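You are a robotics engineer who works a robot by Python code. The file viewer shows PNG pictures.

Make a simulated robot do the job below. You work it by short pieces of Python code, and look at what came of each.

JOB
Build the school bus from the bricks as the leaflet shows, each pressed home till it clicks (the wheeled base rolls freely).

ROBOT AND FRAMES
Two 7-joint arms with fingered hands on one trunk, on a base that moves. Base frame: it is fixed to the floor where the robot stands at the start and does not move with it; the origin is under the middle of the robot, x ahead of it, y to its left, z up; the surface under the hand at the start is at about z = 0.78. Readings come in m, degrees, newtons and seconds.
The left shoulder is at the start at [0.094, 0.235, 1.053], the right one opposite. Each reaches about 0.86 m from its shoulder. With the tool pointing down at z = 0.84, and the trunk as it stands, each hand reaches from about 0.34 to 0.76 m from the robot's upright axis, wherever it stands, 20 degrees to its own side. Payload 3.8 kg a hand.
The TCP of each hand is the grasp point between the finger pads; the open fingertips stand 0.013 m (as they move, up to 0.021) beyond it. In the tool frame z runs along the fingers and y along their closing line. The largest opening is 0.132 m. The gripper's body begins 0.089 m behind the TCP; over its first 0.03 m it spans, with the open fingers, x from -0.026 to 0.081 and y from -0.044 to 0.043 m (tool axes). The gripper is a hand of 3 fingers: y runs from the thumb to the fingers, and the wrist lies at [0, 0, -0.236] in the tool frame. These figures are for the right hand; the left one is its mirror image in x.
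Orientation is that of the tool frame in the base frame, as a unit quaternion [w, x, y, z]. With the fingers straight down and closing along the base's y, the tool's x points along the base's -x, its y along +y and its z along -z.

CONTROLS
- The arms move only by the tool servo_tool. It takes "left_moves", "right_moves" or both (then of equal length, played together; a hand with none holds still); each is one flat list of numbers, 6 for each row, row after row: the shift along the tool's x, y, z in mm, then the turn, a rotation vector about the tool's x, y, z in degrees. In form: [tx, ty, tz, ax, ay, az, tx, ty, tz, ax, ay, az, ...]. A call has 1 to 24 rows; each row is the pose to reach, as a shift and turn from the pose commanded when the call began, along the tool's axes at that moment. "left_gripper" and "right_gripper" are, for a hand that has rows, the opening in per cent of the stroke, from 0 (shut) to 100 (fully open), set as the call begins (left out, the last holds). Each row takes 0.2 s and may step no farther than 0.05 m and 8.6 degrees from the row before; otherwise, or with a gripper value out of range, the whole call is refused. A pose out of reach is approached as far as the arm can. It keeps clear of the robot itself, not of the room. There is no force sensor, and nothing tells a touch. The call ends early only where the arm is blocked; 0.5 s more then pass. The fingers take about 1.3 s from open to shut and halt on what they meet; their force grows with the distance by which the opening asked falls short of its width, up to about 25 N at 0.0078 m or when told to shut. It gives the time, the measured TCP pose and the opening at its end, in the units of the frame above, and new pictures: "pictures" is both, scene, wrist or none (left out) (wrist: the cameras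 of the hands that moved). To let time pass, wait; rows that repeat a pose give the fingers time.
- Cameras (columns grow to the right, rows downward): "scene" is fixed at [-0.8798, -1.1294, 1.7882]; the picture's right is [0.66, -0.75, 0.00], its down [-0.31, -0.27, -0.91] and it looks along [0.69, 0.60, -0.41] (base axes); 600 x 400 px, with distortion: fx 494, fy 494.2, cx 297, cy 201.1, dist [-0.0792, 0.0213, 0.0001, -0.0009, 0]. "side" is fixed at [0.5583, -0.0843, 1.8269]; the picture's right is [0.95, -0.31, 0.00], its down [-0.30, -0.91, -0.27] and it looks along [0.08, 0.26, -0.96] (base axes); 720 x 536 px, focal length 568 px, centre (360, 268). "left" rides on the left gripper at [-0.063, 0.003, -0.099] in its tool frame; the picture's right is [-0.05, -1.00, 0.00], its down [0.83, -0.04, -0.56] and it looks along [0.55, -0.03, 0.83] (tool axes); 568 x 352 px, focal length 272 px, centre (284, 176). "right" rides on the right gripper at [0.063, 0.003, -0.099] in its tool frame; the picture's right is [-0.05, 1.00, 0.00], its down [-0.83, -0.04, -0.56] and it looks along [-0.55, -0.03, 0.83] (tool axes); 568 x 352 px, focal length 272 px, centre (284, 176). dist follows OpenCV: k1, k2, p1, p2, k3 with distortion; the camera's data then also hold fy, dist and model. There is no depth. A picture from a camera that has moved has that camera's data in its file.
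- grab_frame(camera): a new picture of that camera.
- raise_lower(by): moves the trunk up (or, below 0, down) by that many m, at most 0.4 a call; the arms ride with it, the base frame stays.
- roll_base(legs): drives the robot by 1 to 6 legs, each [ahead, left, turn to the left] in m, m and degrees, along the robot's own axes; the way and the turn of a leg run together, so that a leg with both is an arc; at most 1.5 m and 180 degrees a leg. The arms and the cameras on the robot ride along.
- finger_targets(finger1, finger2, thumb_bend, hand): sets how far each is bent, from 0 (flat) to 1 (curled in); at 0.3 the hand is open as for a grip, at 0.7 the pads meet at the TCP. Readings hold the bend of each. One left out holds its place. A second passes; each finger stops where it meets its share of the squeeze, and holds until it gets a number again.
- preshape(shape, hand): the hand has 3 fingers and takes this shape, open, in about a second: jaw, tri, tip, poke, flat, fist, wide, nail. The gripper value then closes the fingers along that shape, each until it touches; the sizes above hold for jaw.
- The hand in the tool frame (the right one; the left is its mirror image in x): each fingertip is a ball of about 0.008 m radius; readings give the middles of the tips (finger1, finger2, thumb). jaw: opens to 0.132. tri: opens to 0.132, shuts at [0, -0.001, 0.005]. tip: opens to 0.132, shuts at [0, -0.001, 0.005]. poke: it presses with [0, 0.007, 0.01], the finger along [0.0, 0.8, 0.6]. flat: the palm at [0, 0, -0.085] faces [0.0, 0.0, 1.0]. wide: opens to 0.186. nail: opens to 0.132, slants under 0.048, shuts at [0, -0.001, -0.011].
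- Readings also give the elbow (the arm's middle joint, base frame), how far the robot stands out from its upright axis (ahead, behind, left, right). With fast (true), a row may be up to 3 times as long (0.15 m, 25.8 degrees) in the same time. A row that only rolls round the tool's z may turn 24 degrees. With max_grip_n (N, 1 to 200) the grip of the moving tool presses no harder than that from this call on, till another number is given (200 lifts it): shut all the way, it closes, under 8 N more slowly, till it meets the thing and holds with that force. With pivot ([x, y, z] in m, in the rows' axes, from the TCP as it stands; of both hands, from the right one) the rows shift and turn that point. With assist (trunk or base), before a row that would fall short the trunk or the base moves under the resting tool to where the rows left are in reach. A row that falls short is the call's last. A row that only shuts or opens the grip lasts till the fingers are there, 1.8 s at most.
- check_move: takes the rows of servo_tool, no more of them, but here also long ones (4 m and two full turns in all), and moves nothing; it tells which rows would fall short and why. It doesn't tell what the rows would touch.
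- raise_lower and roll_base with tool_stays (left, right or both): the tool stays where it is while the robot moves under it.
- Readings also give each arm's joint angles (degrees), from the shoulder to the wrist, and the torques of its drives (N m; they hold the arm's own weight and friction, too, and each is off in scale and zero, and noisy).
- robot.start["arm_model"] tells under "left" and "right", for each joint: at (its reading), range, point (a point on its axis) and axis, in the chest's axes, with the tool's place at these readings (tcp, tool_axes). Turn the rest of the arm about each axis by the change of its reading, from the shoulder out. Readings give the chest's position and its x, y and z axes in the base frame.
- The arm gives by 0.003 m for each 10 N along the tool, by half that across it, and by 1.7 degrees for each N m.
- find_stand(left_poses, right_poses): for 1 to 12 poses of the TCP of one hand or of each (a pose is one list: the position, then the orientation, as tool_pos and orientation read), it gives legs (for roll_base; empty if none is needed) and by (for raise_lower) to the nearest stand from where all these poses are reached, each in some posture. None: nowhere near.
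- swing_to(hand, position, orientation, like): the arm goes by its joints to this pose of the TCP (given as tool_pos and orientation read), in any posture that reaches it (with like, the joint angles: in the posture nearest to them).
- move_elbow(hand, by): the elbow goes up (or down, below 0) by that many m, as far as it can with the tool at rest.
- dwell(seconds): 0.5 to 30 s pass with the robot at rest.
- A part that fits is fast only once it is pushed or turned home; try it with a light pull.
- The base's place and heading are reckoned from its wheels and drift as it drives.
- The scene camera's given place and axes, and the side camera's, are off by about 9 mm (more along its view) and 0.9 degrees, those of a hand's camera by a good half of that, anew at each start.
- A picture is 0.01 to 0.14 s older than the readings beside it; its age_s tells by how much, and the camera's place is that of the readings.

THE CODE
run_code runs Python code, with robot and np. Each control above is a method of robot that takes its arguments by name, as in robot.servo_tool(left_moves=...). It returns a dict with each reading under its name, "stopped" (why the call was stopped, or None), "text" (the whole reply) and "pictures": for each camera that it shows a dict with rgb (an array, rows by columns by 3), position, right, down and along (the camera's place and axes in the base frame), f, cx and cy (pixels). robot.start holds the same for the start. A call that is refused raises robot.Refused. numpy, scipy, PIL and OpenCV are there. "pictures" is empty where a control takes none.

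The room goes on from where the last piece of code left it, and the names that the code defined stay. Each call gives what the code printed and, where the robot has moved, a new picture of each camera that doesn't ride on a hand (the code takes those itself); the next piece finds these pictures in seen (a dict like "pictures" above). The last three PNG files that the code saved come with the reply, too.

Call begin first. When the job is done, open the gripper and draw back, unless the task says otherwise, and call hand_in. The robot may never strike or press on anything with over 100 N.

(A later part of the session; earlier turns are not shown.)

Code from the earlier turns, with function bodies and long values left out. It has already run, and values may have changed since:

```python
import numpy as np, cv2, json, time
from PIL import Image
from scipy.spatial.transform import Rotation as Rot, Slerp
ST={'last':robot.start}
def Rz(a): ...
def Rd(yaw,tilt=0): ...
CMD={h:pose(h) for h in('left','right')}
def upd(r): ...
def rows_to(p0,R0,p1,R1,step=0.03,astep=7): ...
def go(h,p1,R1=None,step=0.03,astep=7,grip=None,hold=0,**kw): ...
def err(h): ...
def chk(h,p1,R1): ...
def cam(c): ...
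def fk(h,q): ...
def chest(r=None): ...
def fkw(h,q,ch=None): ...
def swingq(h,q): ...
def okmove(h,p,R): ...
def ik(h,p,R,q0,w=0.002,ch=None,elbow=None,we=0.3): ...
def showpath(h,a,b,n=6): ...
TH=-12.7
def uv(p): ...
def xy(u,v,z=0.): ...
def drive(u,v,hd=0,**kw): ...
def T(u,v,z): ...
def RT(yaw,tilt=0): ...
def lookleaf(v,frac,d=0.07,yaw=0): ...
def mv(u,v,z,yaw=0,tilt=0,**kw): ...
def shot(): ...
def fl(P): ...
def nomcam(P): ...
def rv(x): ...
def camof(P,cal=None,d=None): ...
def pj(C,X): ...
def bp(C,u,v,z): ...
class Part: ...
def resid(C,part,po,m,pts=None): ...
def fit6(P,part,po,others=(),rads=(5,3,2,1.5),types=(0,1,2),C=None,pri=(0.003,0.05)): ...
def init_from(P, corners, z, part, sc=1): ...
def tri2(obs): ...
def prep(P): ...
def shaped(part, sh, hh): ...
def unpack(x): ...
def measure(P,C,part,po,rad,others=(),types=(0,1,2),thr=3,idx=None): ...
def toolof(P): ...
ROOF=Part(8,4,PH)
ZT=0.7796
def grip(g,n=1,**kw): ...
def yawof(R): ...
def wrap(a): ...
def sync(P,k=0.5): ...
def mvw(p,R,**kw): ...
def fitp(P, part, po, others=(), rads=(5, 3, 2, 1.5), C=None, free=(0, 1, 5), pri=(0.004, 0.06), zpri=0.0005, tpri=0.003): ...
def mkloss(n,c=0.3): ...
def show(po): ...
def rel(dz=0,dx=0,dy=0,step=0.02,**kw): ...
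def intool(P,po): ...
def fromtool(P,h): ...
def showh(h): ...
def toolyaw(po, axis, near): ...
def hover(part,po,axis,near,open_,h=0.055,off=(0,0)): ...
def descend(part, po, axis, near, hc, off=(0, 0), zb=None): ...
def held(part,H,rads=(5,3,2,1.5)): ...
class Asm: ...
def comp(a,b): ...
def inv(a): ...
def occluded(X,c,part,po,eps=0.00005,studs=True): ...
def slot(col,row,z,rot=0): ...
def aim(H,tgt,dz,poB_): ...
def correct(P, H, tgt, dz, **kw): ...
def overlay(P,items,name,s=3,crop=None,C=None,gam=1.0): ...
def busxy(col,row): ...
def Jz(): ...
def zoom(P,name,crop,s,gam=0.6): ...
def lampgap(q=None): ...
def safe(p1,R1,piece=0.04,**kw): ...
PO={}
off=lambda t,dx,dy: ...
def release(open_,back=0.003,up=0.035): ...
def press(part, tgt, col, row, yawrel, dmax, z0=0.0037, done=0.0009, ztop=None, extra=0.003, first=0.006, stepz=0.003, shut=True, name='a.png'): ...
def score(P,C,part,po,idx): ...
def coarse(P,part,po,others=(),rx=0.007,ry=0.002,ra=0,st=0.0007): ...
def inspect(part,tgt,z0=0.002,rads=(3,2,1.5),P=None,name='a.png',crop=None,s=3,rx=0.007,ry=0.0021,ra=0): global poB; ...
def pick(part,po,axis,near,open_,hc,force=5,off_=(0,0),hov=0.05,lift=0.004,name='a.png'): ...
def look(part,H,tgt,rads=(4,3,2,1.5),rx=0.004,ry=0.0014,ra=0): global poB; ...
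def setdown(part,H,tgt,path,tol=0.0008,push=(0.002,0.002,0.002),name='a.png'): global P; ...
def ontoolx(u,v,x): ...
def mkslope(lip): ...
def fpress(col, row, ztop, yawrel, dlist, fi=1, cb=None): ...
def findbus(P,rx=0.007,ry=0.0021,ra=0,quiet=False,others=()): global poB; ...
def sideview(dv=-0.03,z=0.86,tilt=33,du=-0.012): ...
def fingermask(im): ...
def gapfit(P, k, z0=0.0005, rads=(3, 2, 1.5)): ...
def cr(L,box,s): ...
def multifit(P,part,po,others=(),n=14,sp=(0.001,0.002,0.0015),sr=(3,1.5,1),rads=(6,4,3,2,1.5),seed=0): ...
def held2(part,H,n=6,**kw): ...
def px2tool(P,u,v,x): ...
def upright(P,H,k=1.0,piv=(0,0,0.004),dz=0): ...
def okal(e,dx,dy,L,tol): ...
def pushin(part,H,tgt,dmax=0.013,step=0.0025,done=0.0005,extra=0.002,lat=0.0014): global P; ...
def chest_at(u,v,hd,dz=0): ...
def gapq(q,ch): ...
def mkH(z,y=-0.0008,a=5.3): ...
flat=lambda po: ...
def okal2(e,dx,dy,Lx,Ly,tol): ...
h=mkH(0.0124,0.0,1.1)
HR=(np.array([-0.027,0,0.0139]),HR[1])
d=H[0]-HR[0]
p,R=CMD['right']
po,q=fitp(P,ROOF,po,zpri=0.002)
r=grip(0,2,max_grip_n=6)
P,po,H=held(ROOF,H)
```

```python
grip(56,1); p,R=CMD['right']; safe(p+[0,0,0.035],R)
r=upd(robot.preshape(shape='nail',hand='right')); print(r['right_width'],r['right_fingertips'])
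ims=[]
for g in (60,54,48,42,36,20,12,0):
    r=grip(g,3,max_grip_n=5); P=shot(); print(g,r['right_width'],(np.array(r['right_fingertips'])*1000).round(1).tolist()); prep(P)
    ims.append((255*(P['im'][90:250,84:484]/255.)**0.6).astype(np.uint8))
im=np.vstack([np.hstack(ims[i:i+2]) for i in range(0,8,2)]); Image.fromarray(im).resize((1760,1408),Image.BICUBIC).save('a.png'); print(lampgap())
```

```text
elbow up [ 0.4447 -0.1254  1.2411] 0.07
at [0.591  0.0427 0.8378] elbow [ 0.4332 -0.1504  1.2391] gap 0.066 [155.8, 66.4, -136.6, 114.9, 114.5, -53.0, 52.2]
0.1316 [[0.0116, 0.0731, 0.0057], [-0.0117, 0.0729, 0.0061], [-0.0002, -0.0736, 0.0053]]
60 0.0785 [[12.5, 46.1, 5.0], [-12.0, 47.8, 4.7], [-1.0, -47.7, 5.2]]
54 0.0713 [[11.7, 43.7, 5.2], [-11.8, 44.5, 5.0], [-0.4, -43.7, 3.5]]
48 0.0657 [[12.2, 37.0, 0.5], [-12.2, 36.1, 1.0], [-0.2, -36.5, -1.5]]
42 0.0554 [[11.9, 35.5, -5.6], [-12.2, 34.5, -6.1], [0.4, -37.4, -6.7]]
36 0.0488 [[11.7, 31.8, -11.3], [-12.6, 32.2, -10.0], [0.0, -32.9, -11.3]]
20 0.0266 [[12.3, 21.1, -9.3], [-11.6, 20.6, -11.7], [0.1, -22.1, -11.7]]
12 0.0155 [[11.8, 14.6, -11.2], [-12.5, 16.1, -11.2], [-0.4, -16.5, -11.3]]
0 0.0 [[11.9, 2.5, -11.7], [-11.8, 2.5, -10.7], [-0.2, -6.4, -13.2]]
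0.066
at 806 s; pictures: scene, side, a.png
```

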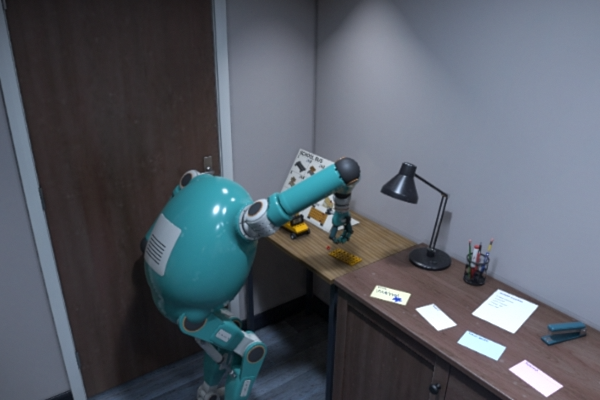

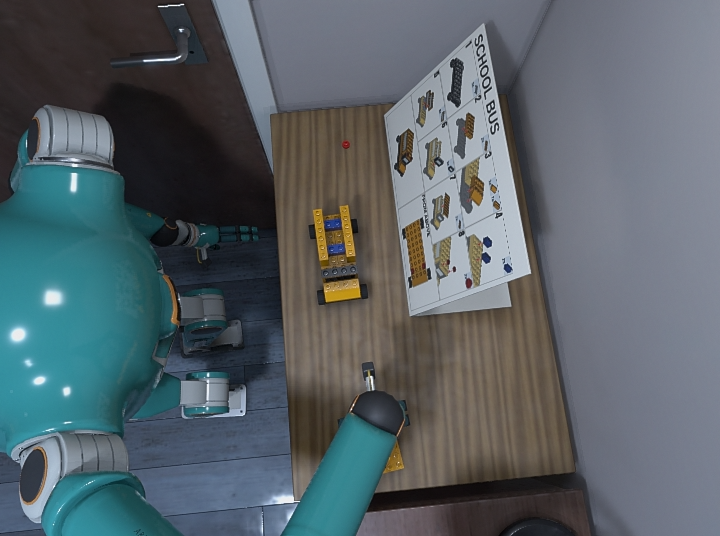

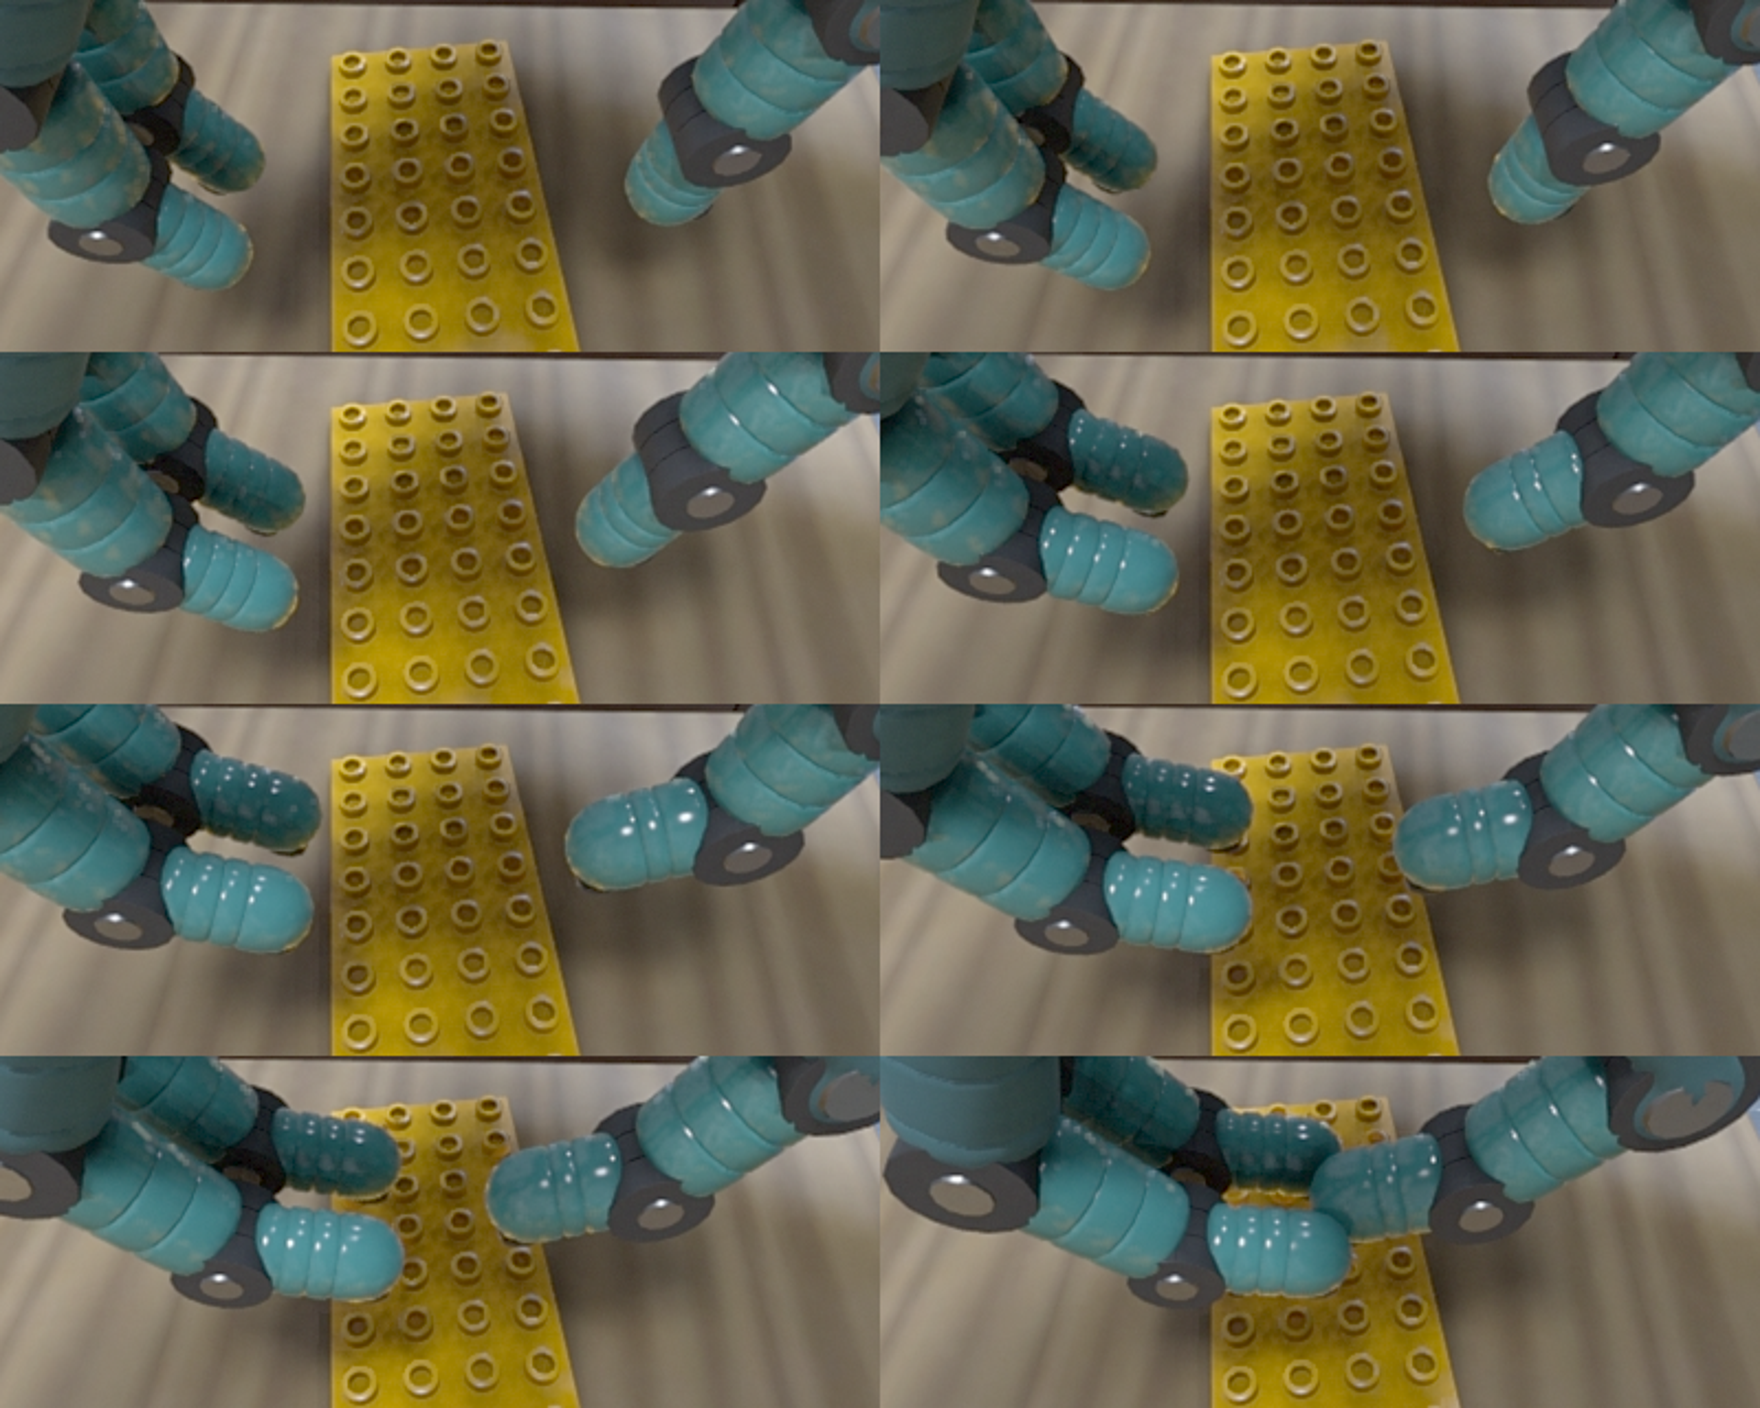

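```python
rel(0.03); r=upd(robot.preshape(shape='jaw',hand='right')); grip(56,1)
r=drive(0.012,0.238,1); print(uv(r['right_tool_pos']),uv(r['right_elbow']),lampgap())
safe(T(0.47,0.03,0.88),RT(-40)); safe(T(0.47,0.03,0.87),RT(0),hold=2)
P=shot(); prep(P); zoom(P,'a.png',None,2,0.7); print(ST['last']['right_joint angles'])
po=(T(0.5968,0.0147,ZT),Rz(TH-81.3)); po=coarse(P,ROOF,po,(),0.006,0.006,1.5); po,q=fitp(P,ROOF,po); print(show(po),q)
C=camof(P)
# desk front edge: strongest colour step along columns
for x in (120,230,284,340,450):
    col=P['sm'][230:348,x-3:x+4].mean(1); g=np.abs(np.diff(col[:,0]-col[:,2])); k=np.argmax(g); print(x,230+k+.5,uv(bp(C,x,230+k+.5,ZT)).round(4))
```

```text
base [0.061, 0.2336, -11.8] [0.0082 0.2413 0.    ] [0.548, 0.28, 0.368, 0.491]
[0.4886 0.045  0.8656] [ 0.3188 -0.1665  1.2308] 0.135
at [0.4721 0.0303 0.881 ] elbow [ 0.3058 -0.2018  1.2052] gap 0.131 [146.5, 78.7, -115.7, 117.8, 109.8, -70.8, 9.9]
at [0.4725 0.028  0.8704] elbow [ 0.3112 -0.2062  1.1919] gap 0.126 [141.7, 79.1, -111.7, 118.0, 107.5, -71.4, -29.0]
[141.7, 79.1, -111.7, 118.0, 107.5, -71.4, -29.0]
uvz [594.9  14.8 779.9] yaw -81.33 tilt [-0.02  0.01] (0.28, 1042)
120 301.5 [0.4361 0.138  0.7796]
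230 291.5 [0.439  0.0667 0.7796]
284 287.5 [0.4399 0.0308 0.7796]
340 289.5 [ 0.4369 -0.0063  0.7796]
450 325.5 [ 0.4131 -0.0711  0.7796]
at 815 s; pictures: scene, side, a.png
```

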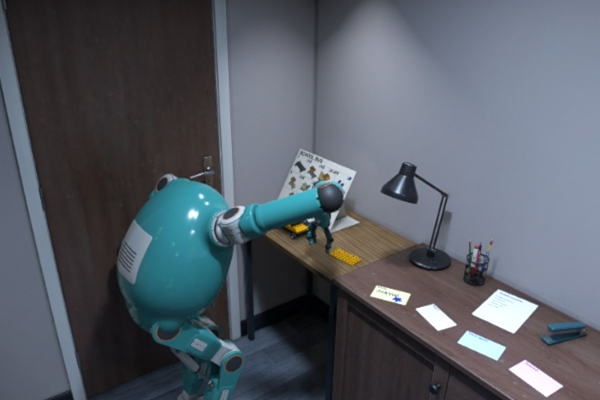

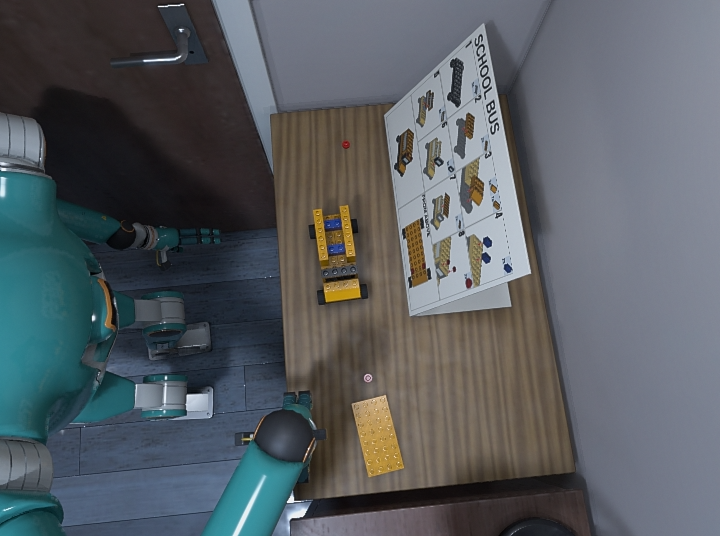

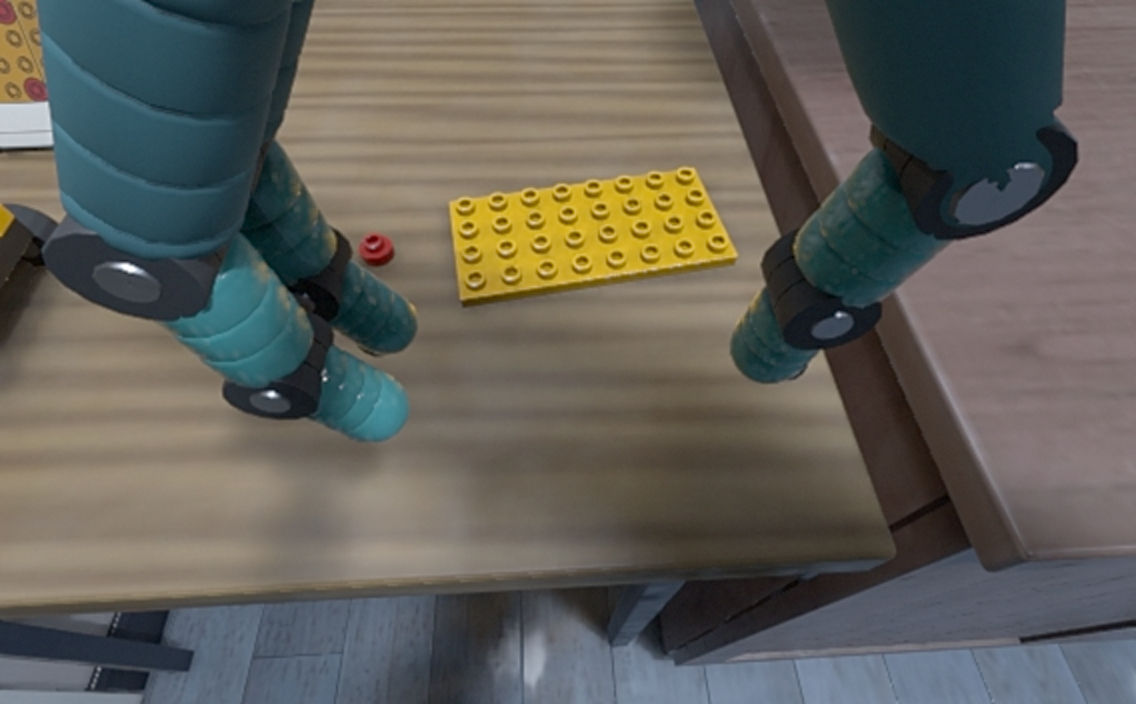

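```python
PO['roof']=po; h=mkH(0.0147,0.0,0.9); HR=(h[0]+[-0.038,0,0],h[1])
p,R=comp(flat(po),inv(HR)); safe(p+[0,0,0.06],R); safe(p+[0,0,0.012],R,hold=2); P=shot(); sync(P,0.7); po,q=fitp(P,ROOF,po,zpri=0.002); print(show(po),q,showh(intool(P,po)))
p,R=comp((po[0],Rz(yawof(po[1]))),inv(HR)); r=go('right',p+[0,0,0.001],R,step=0.005,hold=2); P,po,H=held(ROOF,HR)
d=H[0]-HR[0]; p,R=CMD['right']; go('right',p+R@(d*[0.5,0.8,1]),R,hold=2); r=grip(47,2,max_grip_n=2); P,po,H=held(ROOF,H)
def turnabout(c,ang,sh=(0,0,0),n=6,hold=1):
    p0,R0=CMD['right']; rows=[]
    for i in range(1,n+1):
        Q=Rz(ang*i/n); p=c+Q@(p0-c)+np.array(sh)*i/n; R=Q@R0
        rows+=list(R0.T@(p-p0)*1000)+list(Rot.from_matrix(R0.T@R).as_rotvec(degrees=True))
    r=upd(robot.servo_tool(right_moves=[float(x) for x in rows+rows[-6:]*hold])); CMD['right']=(p,R)
    if r.get('stopped'): print(r['text'][:400])
    return r
c=po[0].copy()
for k in range(3):
    turnabout(c,27,n=9); P,po,H=held(ROOF,H); print(show(po),lampgap())
overlay(P,[(ROOF,po)],'a.png',2,gam=0.7)
```

```text
at [0.5912 0.0512 0.8543] elbow [ 0.3729 -0.1323  1.1875] gap 0.095 [139.2, 61.4, -117.1, 88.3, 116.8, -67.9, 36.6]
at [0.5898 0.0504 0.807 ] elbow [ 0.3796 -0.1261  1.1688] gap 0.093 [134.7, 59.5, -118.7, 88.4, 114.5, -62.2, 37.4]
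uvz [594.6  14.1 780. ] yaw -81.27 tilt [-0.08 -0.01] (0.19, 1024) in tool [-36.95  -1.03  26.32] up [0.03 0.49] xaxis [-1.      0.0015 -0.0005]
t 821.4 w 0.0736 in tool [-38.61  -0.02  15.71] up [-0.02  0.89] xaxis [-1.      0.0009  0.0004] (0.21, 1022)
t 823.1 w 0.0621 in tool [-37.85   0.55  14.9 ] up [-0.05  0.88] xaxis [-1.      0.0038  0.0008] (0.2, 1013)
t 825.3 w 0.0621 in tool [-37.55  -0.    15.78] up [-1.12 -2.4 ] xaxis [-0.9998  0.002   0.0195] (0.59, 417)
uvz [594.4  14.5 780. ] yaw -54.28 tilt [-2.26 -2.92] 0.091
t 827.8 w 0.0626 in tool [-37.31   0.13  14.58] up [-1.58 -3.79] xaxis [-0.9996  0.0014  0.0276] (0.58, 427)
uvz [593.2  14.5 780. ] yaw -27.15 tilt [-0.77 -4.67] 0.086
t 830.2 w 0.0622 in tool [-36.79  -0.29  13.94] up [-1.65 -4.36] xaxis [-0.9996  0.0016  0.0288] (0.58, 441)
uvz [593.   13.8 781. ] yaw -0.10 tilt [ 1.78 -5.24] 0.08
at 830 s; pictures: scene, side, a.png
```

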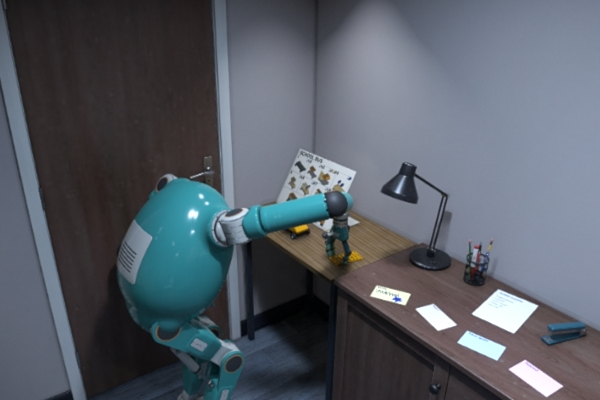

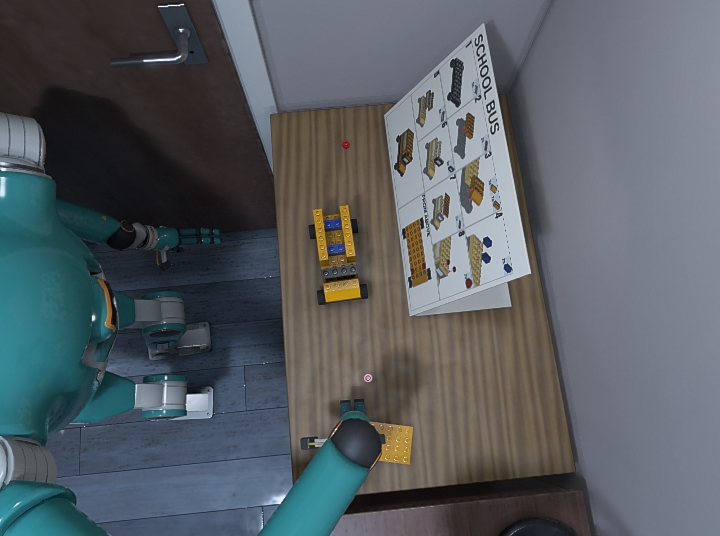

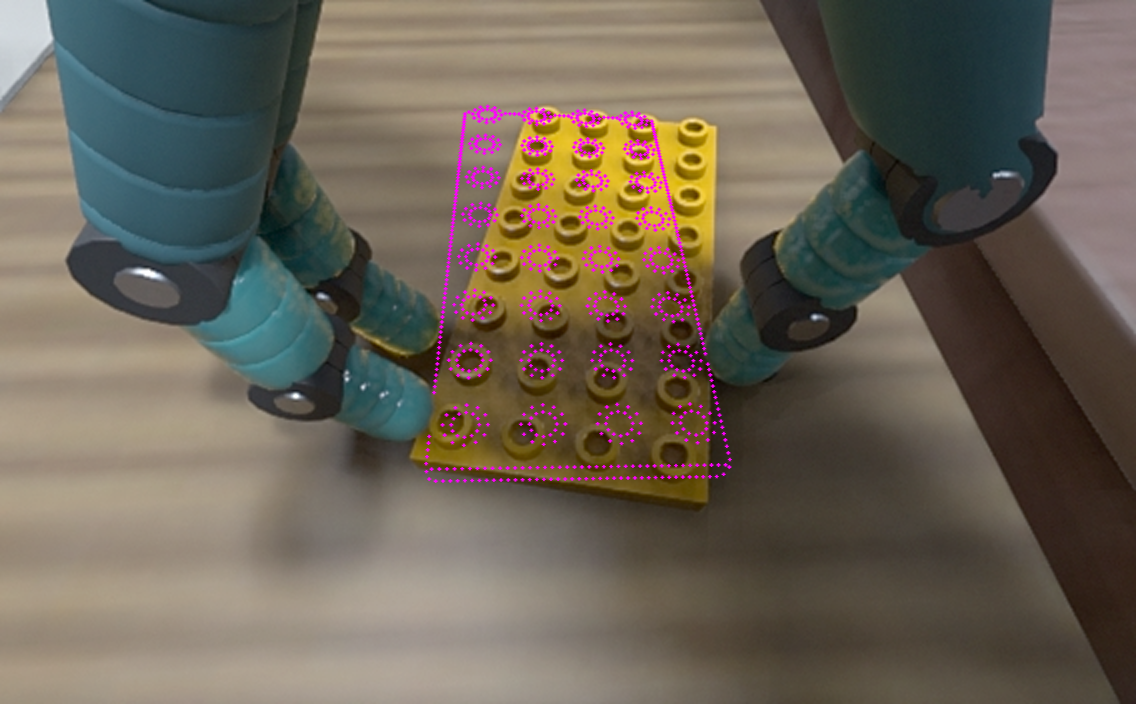

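```python
def flatfit(P,part,po,ra=6,rx=0.006,ry=0.01,cen=(0,0,0)):
    po=(np.r_[po[0][:2],0.7799],Rz(yawof(po[1]))); po=coarse(P,part,po,(),rx,ry,ra,st=0.001); po,q=fitp(P,part,po,zpri=0.0015); H=intool(P,po); print(show(po),q,showh(H),'w',ST['last']['right_width']); return po,H
po,H=flatfit(P,ROOF,(T(0.593,0.006,ZT),Rz(TH-11)))
r=grip(0,2,max_grip_n=2); P=shot(); po,H=flatfit(P,ROOF,(po[0]+T(0,0.004,0),Rz(TH-6)),ra=9)
overlay(P,[(ROOF,po)],'a.png',2,gam=0.7)
```

```text
uvz [590.5   6.  779.6] yaw -12.04 tilt [ 0.09 -0.07] (0.2, 994) in tool [-34.29  -8.17  15.17] up [0.05 0.81] xaxis [-0.9788 -0.2048 -0.0038] w 0.0622
uvz [590.5   5.4 779.5] yaw -11.85 tilt [ 0.1  -0.05] (0.21, 989) in tool [-34.19  -8.69  15.42] up [0.03 0.83] xaxis [-0.9795 -0.2015 -0.0033] w 0.0591
at 831 s; pictures: scene, side, a.png
```

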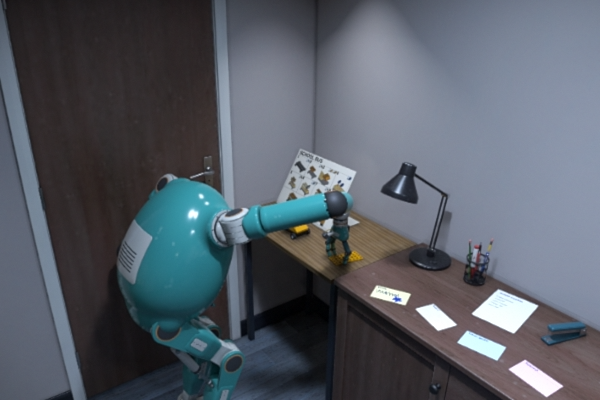

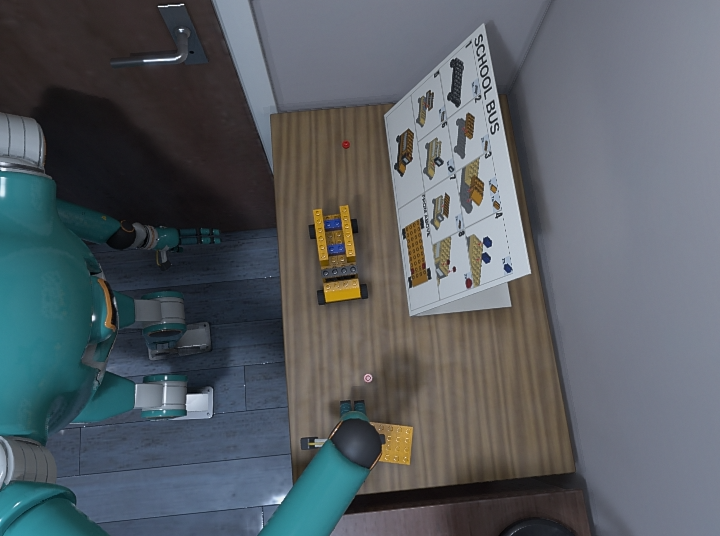

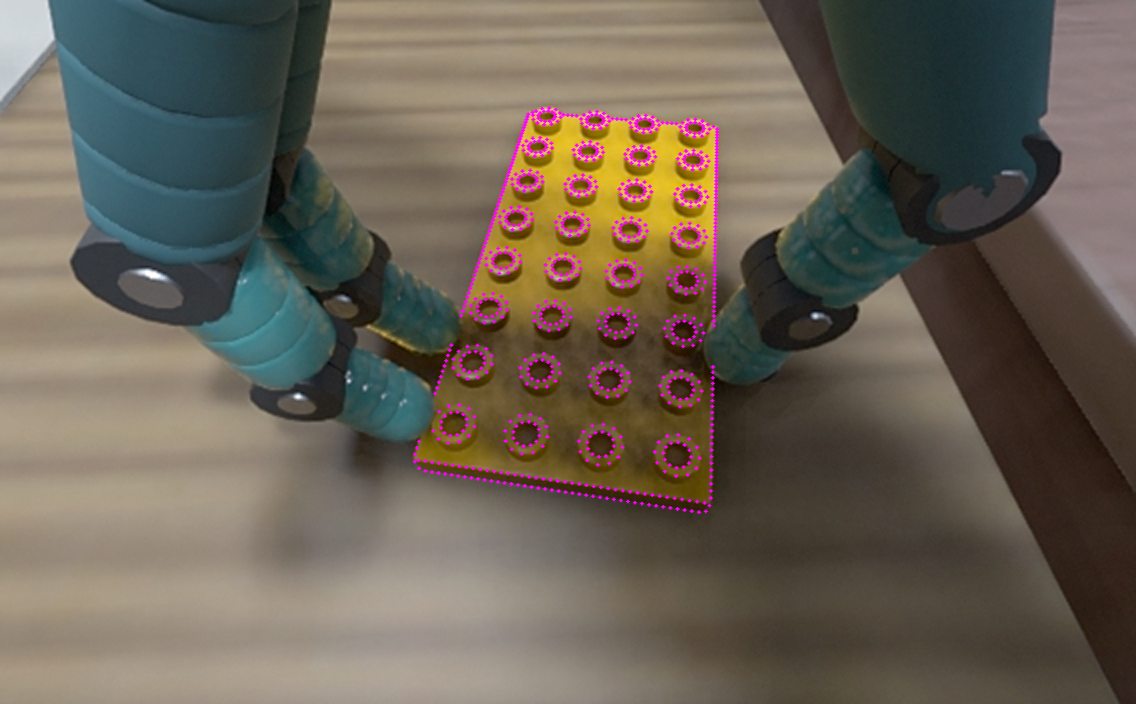

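```python
c=CMD['right'][0].copy(); turnabout(c,12,T(-0.05,0.01,0),n=12); P=shot(); po,H=flatfit(P,ROOF,fromtool(P,H),ra=6,rx=0.008)
grip(56,1); rel(0.012,hold=1); P=shot(); po,q=fitp(P,ROOF,po,zpri=0.002)
HR2=(h[0]+[0.014,0,0],h[1]); p,R=comp((po[0],Rz(yawof(po[1]))),inv(HR2)); mvw(p+[0,0,0.012],R,hold=1); P=shot(); sync(P,0.7); po,H=flatfit(P,ROOF,po,ra=0,rx=0.002,ry=0.002)
p,R=comp((po[0],Rz(yawof(po[1]))),inv(HR2)); go('right',p,R,step=0.005,hold=2); r=grip(0,2,max_grip_n=2); P=shot(); po,H=flatfit(P,ROOF,po,ra=3,rx=0.002,ry=0.003)
overlay(P,[(ROOF,po)],'a.png',2,gam=0.7)
```

```text
uvz [542.5  22.8 779.1] yaw 0.39 tilt [ 0.1  -0.02] (0.2, 986) in tool [-35.48  -8.11  15.74] up [-0.38  0.88] xaxis [-0.9804 -0.1971  0.0035] w 0.0585
uvz [541.6  22.6 779.6] yaw 0.66 tilt [0.07 0.04] (0.21, 808) in tool [14.43 -1.68 26.46] up [0.   1.02] xaxis [-1.     -0.0025 -0.0001] w 0.0729
uvz [541.8  21.9 779.2] yaw 0.36 tilt [0.11 0.02] (0.2, 795) in tool [13.83  0.17 15.46] up [-0.23  0.93] xaxis [-1.     -0.0076  0.0039] w 0.0578
at 839 s; pictures: scene, side, a.png
```

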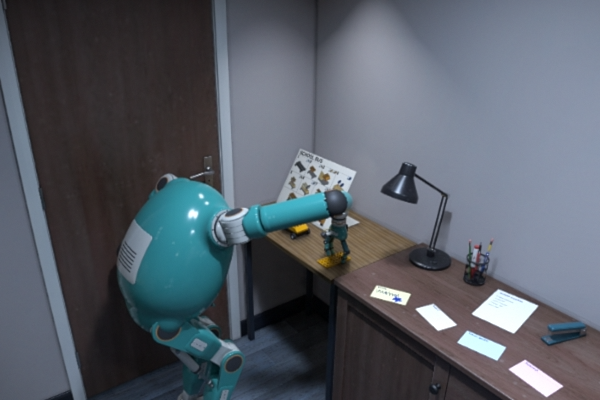

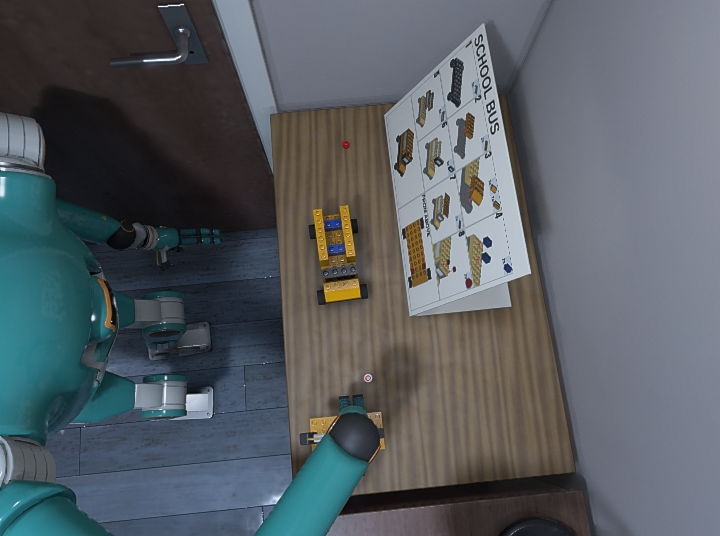

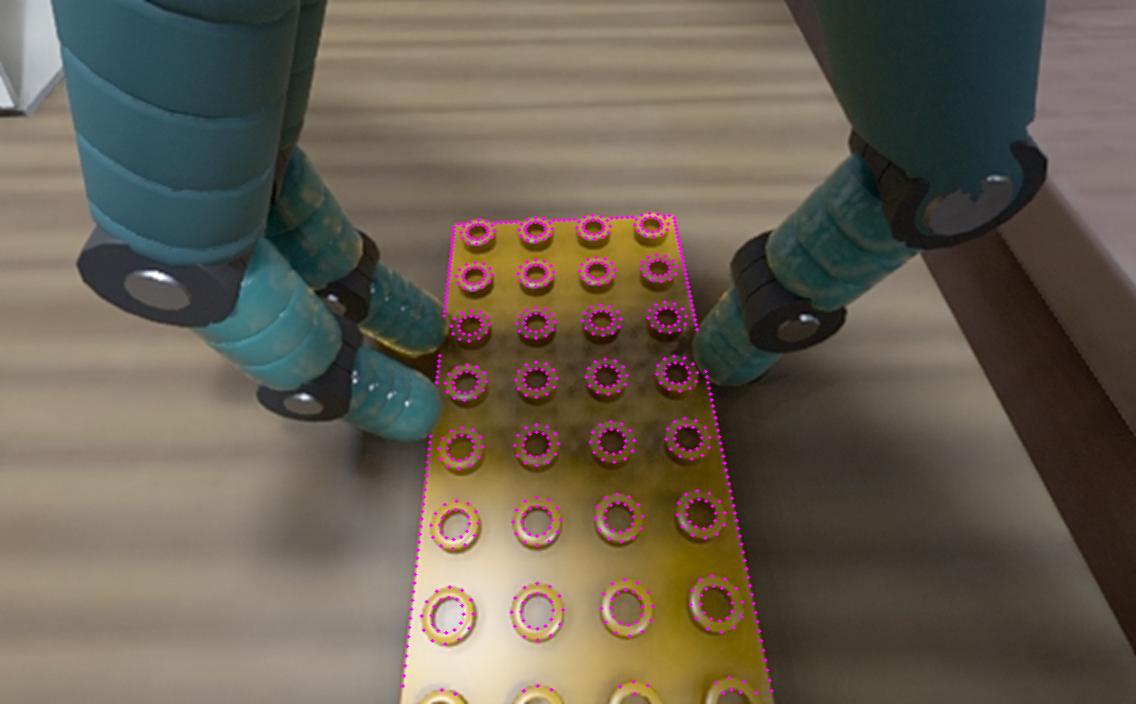

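```python
for k in range(2):
    d=T(-0.0375,0.005,0); rel(0,d[0],d[1],step=0.004,hold=1); P=shot(); po,H=flatfit(P,ROOF,fromtool(P,H),ra=3,rx=0.004,ry=0.003)
C=camof(P); im=overlay(P,[(ROOF,po)],None,3,gam=0.6)
for uu,col in ((0.435,(255,0,0)),(0.44,(0,255,0)),(0.445,(0,0,255))):
    for vv in np.arange(-0.07,0.14,0.01):
        x,y=pj(C,T(uu,vv,ZT)[None])[0]; cv2.circle(im,(int(x*3+1),int(y*3+1)),2,col,-1)
Image.fromarray(im).save('a.png'); print(lampgap())
```

```text
uvz [506.6  26.6 779.6] yaw 0.46 tilt [0.06 0.03] (0.21, 822) in tool [12.37  0.45 15.54] up [-0.27  1.03] xaxis [-1.     -0.0073  0.0046] w 0.057
uvz [468.9  31.6 779.4] yaw 0.27 tilt [0.1  0.02] (0.22, 813) in tool [12.09  0.41 15.54] up [-0.33  0.96] xaxis [-0.9999 -0.0092  0.0056] w 0.0572
0.116
at 844 s; pictures: scene, side, a.png
```

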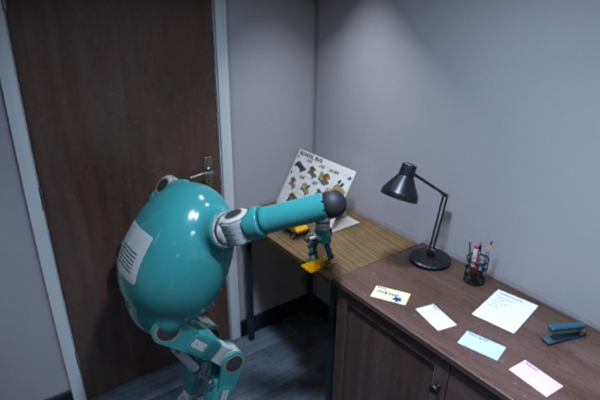

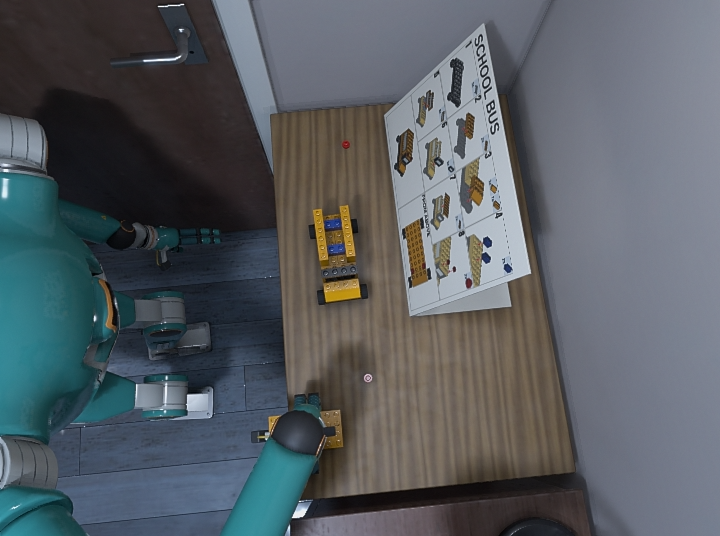

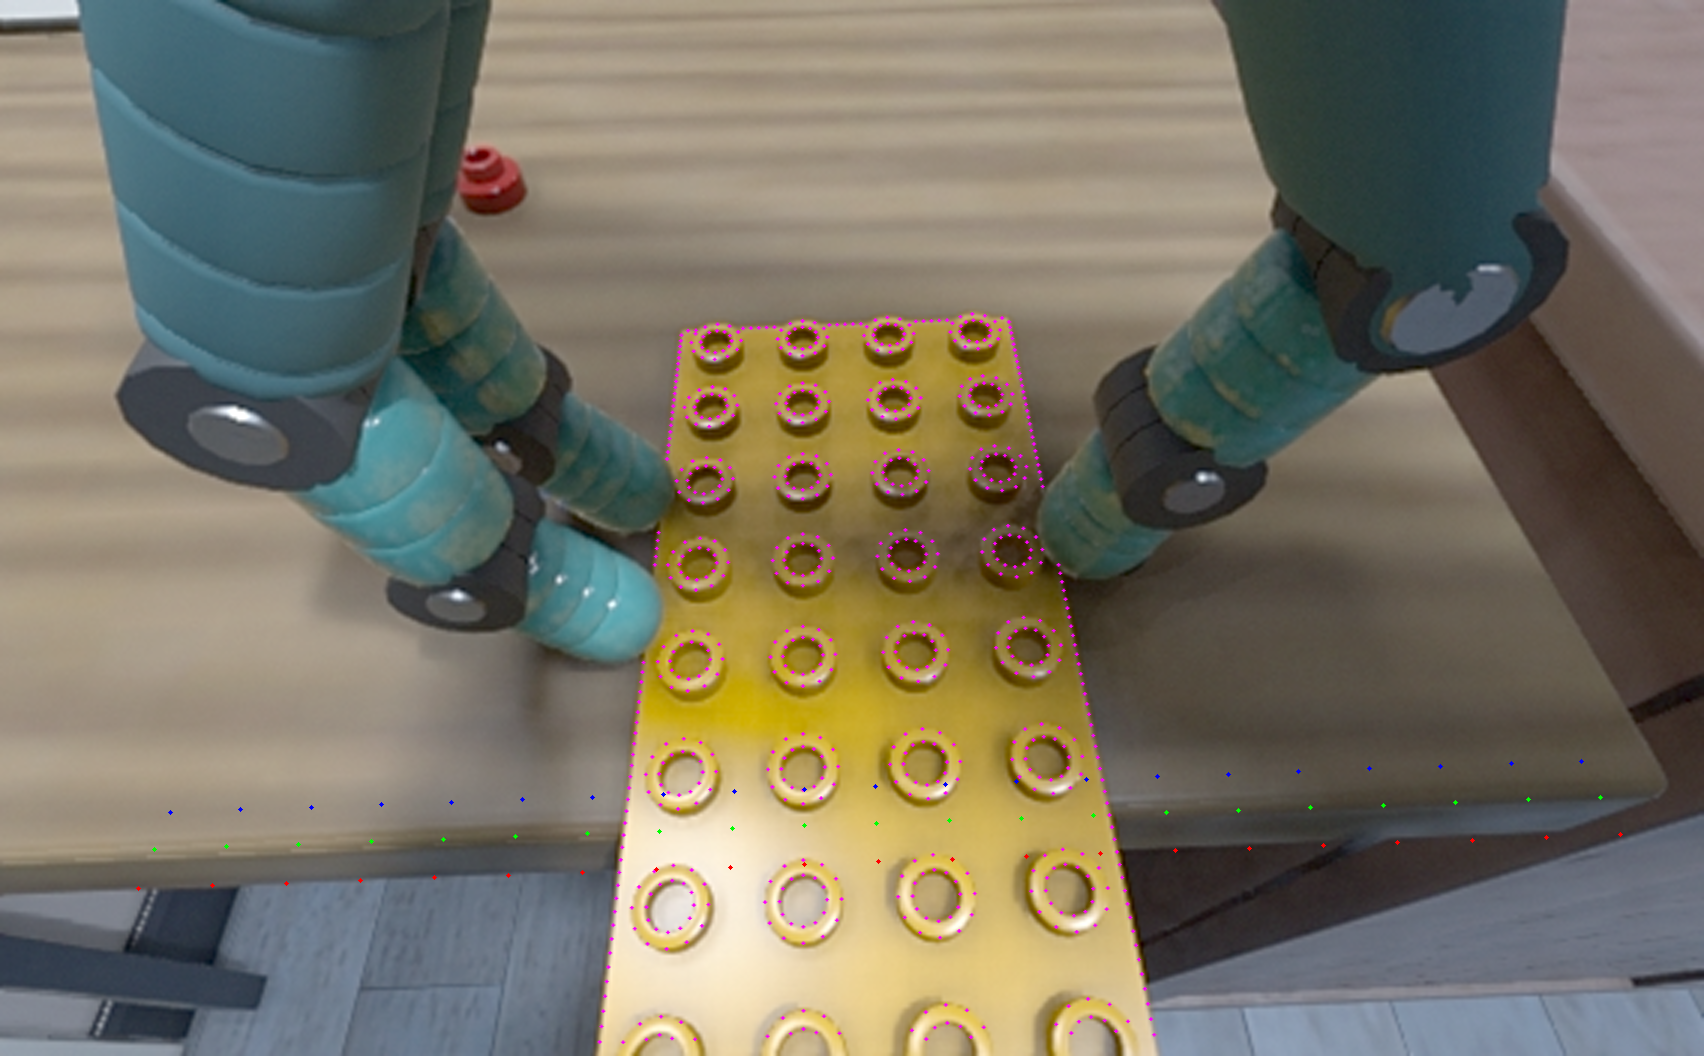

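```python
d=T(-0.0135,0,0); rel(0,d[0],d[1],step=0.003,hold=1); P=shot(); po,H=flatfit(P,ROOF,fromtool(P,H),ra=1.5,rx=0.004,ry=0.002)
grip(57,2,max_grip_n=3); rel(0.012,hold=1); P=shot(); po,H=flatfit(P,ROOF,po,ra=0,rx=0.002,ry=0.002)
offx=uv(po[0])[0]-0.4155; print(offx)
h=mkH(0.0066,0.0,0.9); HR3=(h[0]+[-offx,0,0],h[1]); p,R=comp((po[0],Rz(yawof(po[1]))),inv(HR3)); mvw(p+[0,0,0.018],R,step=0.015,hold=2); P=shot(); sync(P,0.7); po,H=flatfit(P,ROOF,po,ra=0,rx=0.002,ry=0.002)
p,R=comp((po[0],Rz(yawof(po[1]))),inv(HR3)); go('right',p,R,step=0.004,hold=2); P=shot(); po,H=flatfit(P,ROOF,po,ra=0,rx=0.001,ry=0.001)
print('give %.1f'%((toolof(P)[0][2]-CMD['right'][0][2])*1000),uv(toolof(P)[0]))
overlay(P,[(ROOF,po)],'a.png',3,gam=0.7)
```

```text
uvz [456.   31.6 779.7] yaw 0.33 tilt [0.12 0.04] (0.21, 822) in tool [11.88  0.48 15.49] up [-0.37  1.02] xaxis [-0.9999 -0.0099  0.0063] w 0.0572
uvz [456.5  31.8 780. ] yaw 0.33 tilt [0.17 0.07] (0.21, 860) in tool [10.63 -0.08 26.46] up [-0.35  0.93] xaxis [-0.9999 -0.0101  0.006 ] w 0.0766
0.0409685016794889
uvz [456.2  31.9 779. ] yaw 0.30 tilt [ 0.13 -0.02] (0.22, 1023) in tool [-39.24   0.02  24.41] up [-0.38  0.95] xaxis [-1.     -0.0005  0.0066] w 0.0766
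uvz [456.5  32.3 780.6] yaw 0.32 tilt [0.12 0.01] (0.22, 1017) in tool [-41.74   0.34   7.21] up [-0.29  0.94] xaxis [-1.     -0.0009  0.005 ] w 0.0766
give 2.1 [0.4147 0.0316 0.7877]
at 850 s; pictures: scene, side, a.png
```

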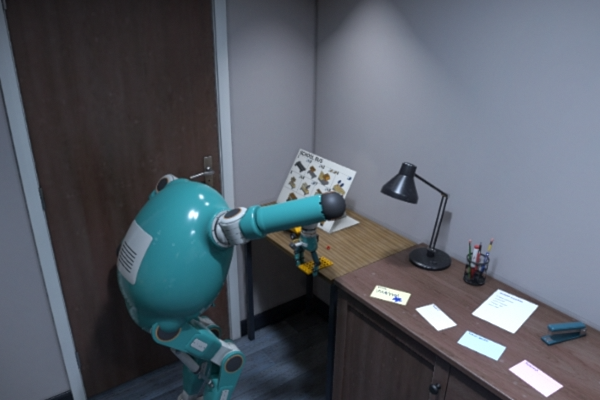

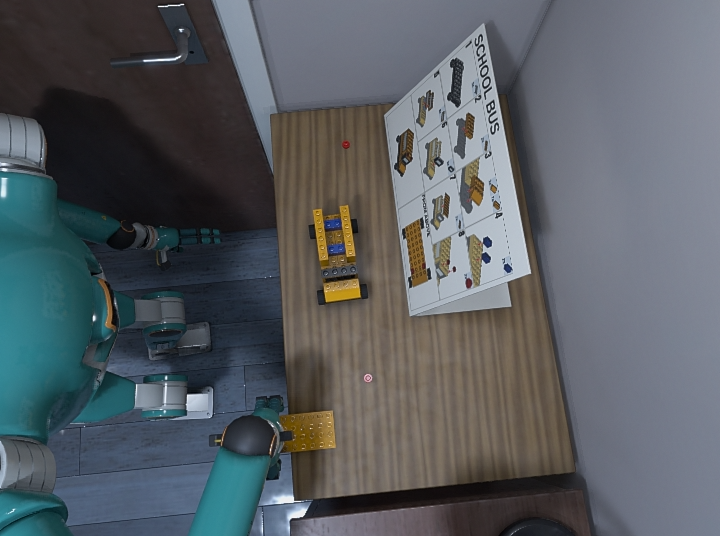

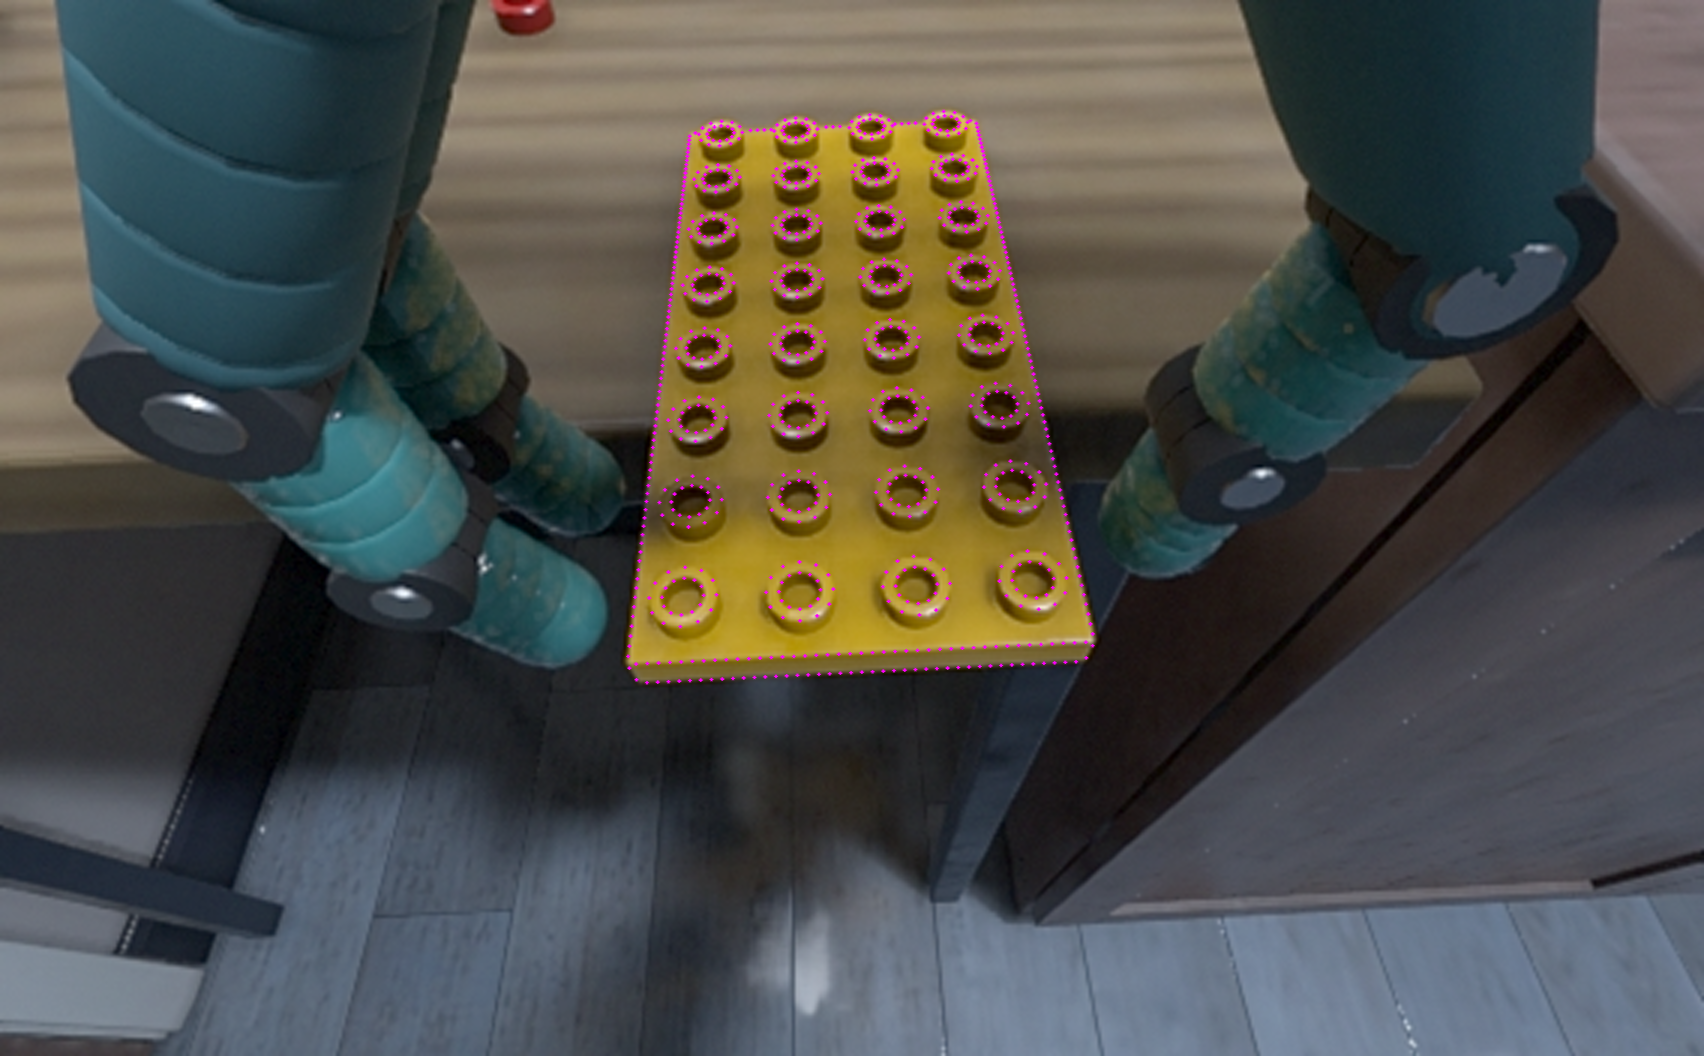

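```python
r=grip(0,2,max_grip_n=4); P,po,H=held(ROOF,H); print(r['right_fingertips'])
if abs(H[0][2]-0.007)<0.002 and r['right_width']>0.06:
    r=grip(0,2,max_grip_n=8); P,po,H=held(ROOF,H)
    rel(0.004,step=0.002,hold=2); P,po,H=held(ROOF,H); print(show(po))
    rel(0.008,step=0.002,hold=2); P,po,H=held(ROOF,H); print(show(po))
overlay(P,[(ROOF,po)],'a.png',3,gam=0.7)
```

```text
t 851.2 w 0.0604 in tool [-41.75  -0.19   7.06] up [-0.54  0.97] xaxis [-0.9999  0.0056  0.0096] (0.22, 994)
[[0.0121, 0.0373, 0.0049], [-0.0123, 0.0376, 0.0054], [0.0004, -0.0401, 0.0041]]
t 851.8 w 0.0593 in tool [-41.76  -0.18   6.98] up [-0.53  0.9 ] xaxis [-0.9999  0.0059  0.0093] (0.22, 997)
t 852.9 w 0.0593 in tool [-41.69  -0.21   7.42] up [-1.18  0.84] xaxis [-0.9998  0.0053  0.0207] (0.21, 997)
uvz [456.7  32.  783.2] yaw 0.74 tilt [ 0.93 -0.13]
t 854.4 w 0.0593 in tool [-41.73  -0.21   7.46] up [-1.16  0.82] xaxis [-0.9998  0.0053  0.0203] (0.22, 992)
uvz [455.5  31.2 791.6] yaw 0.71 tilt [ 1.04 -0.22]
at 854 s; pictures: scene, side, a.png
```

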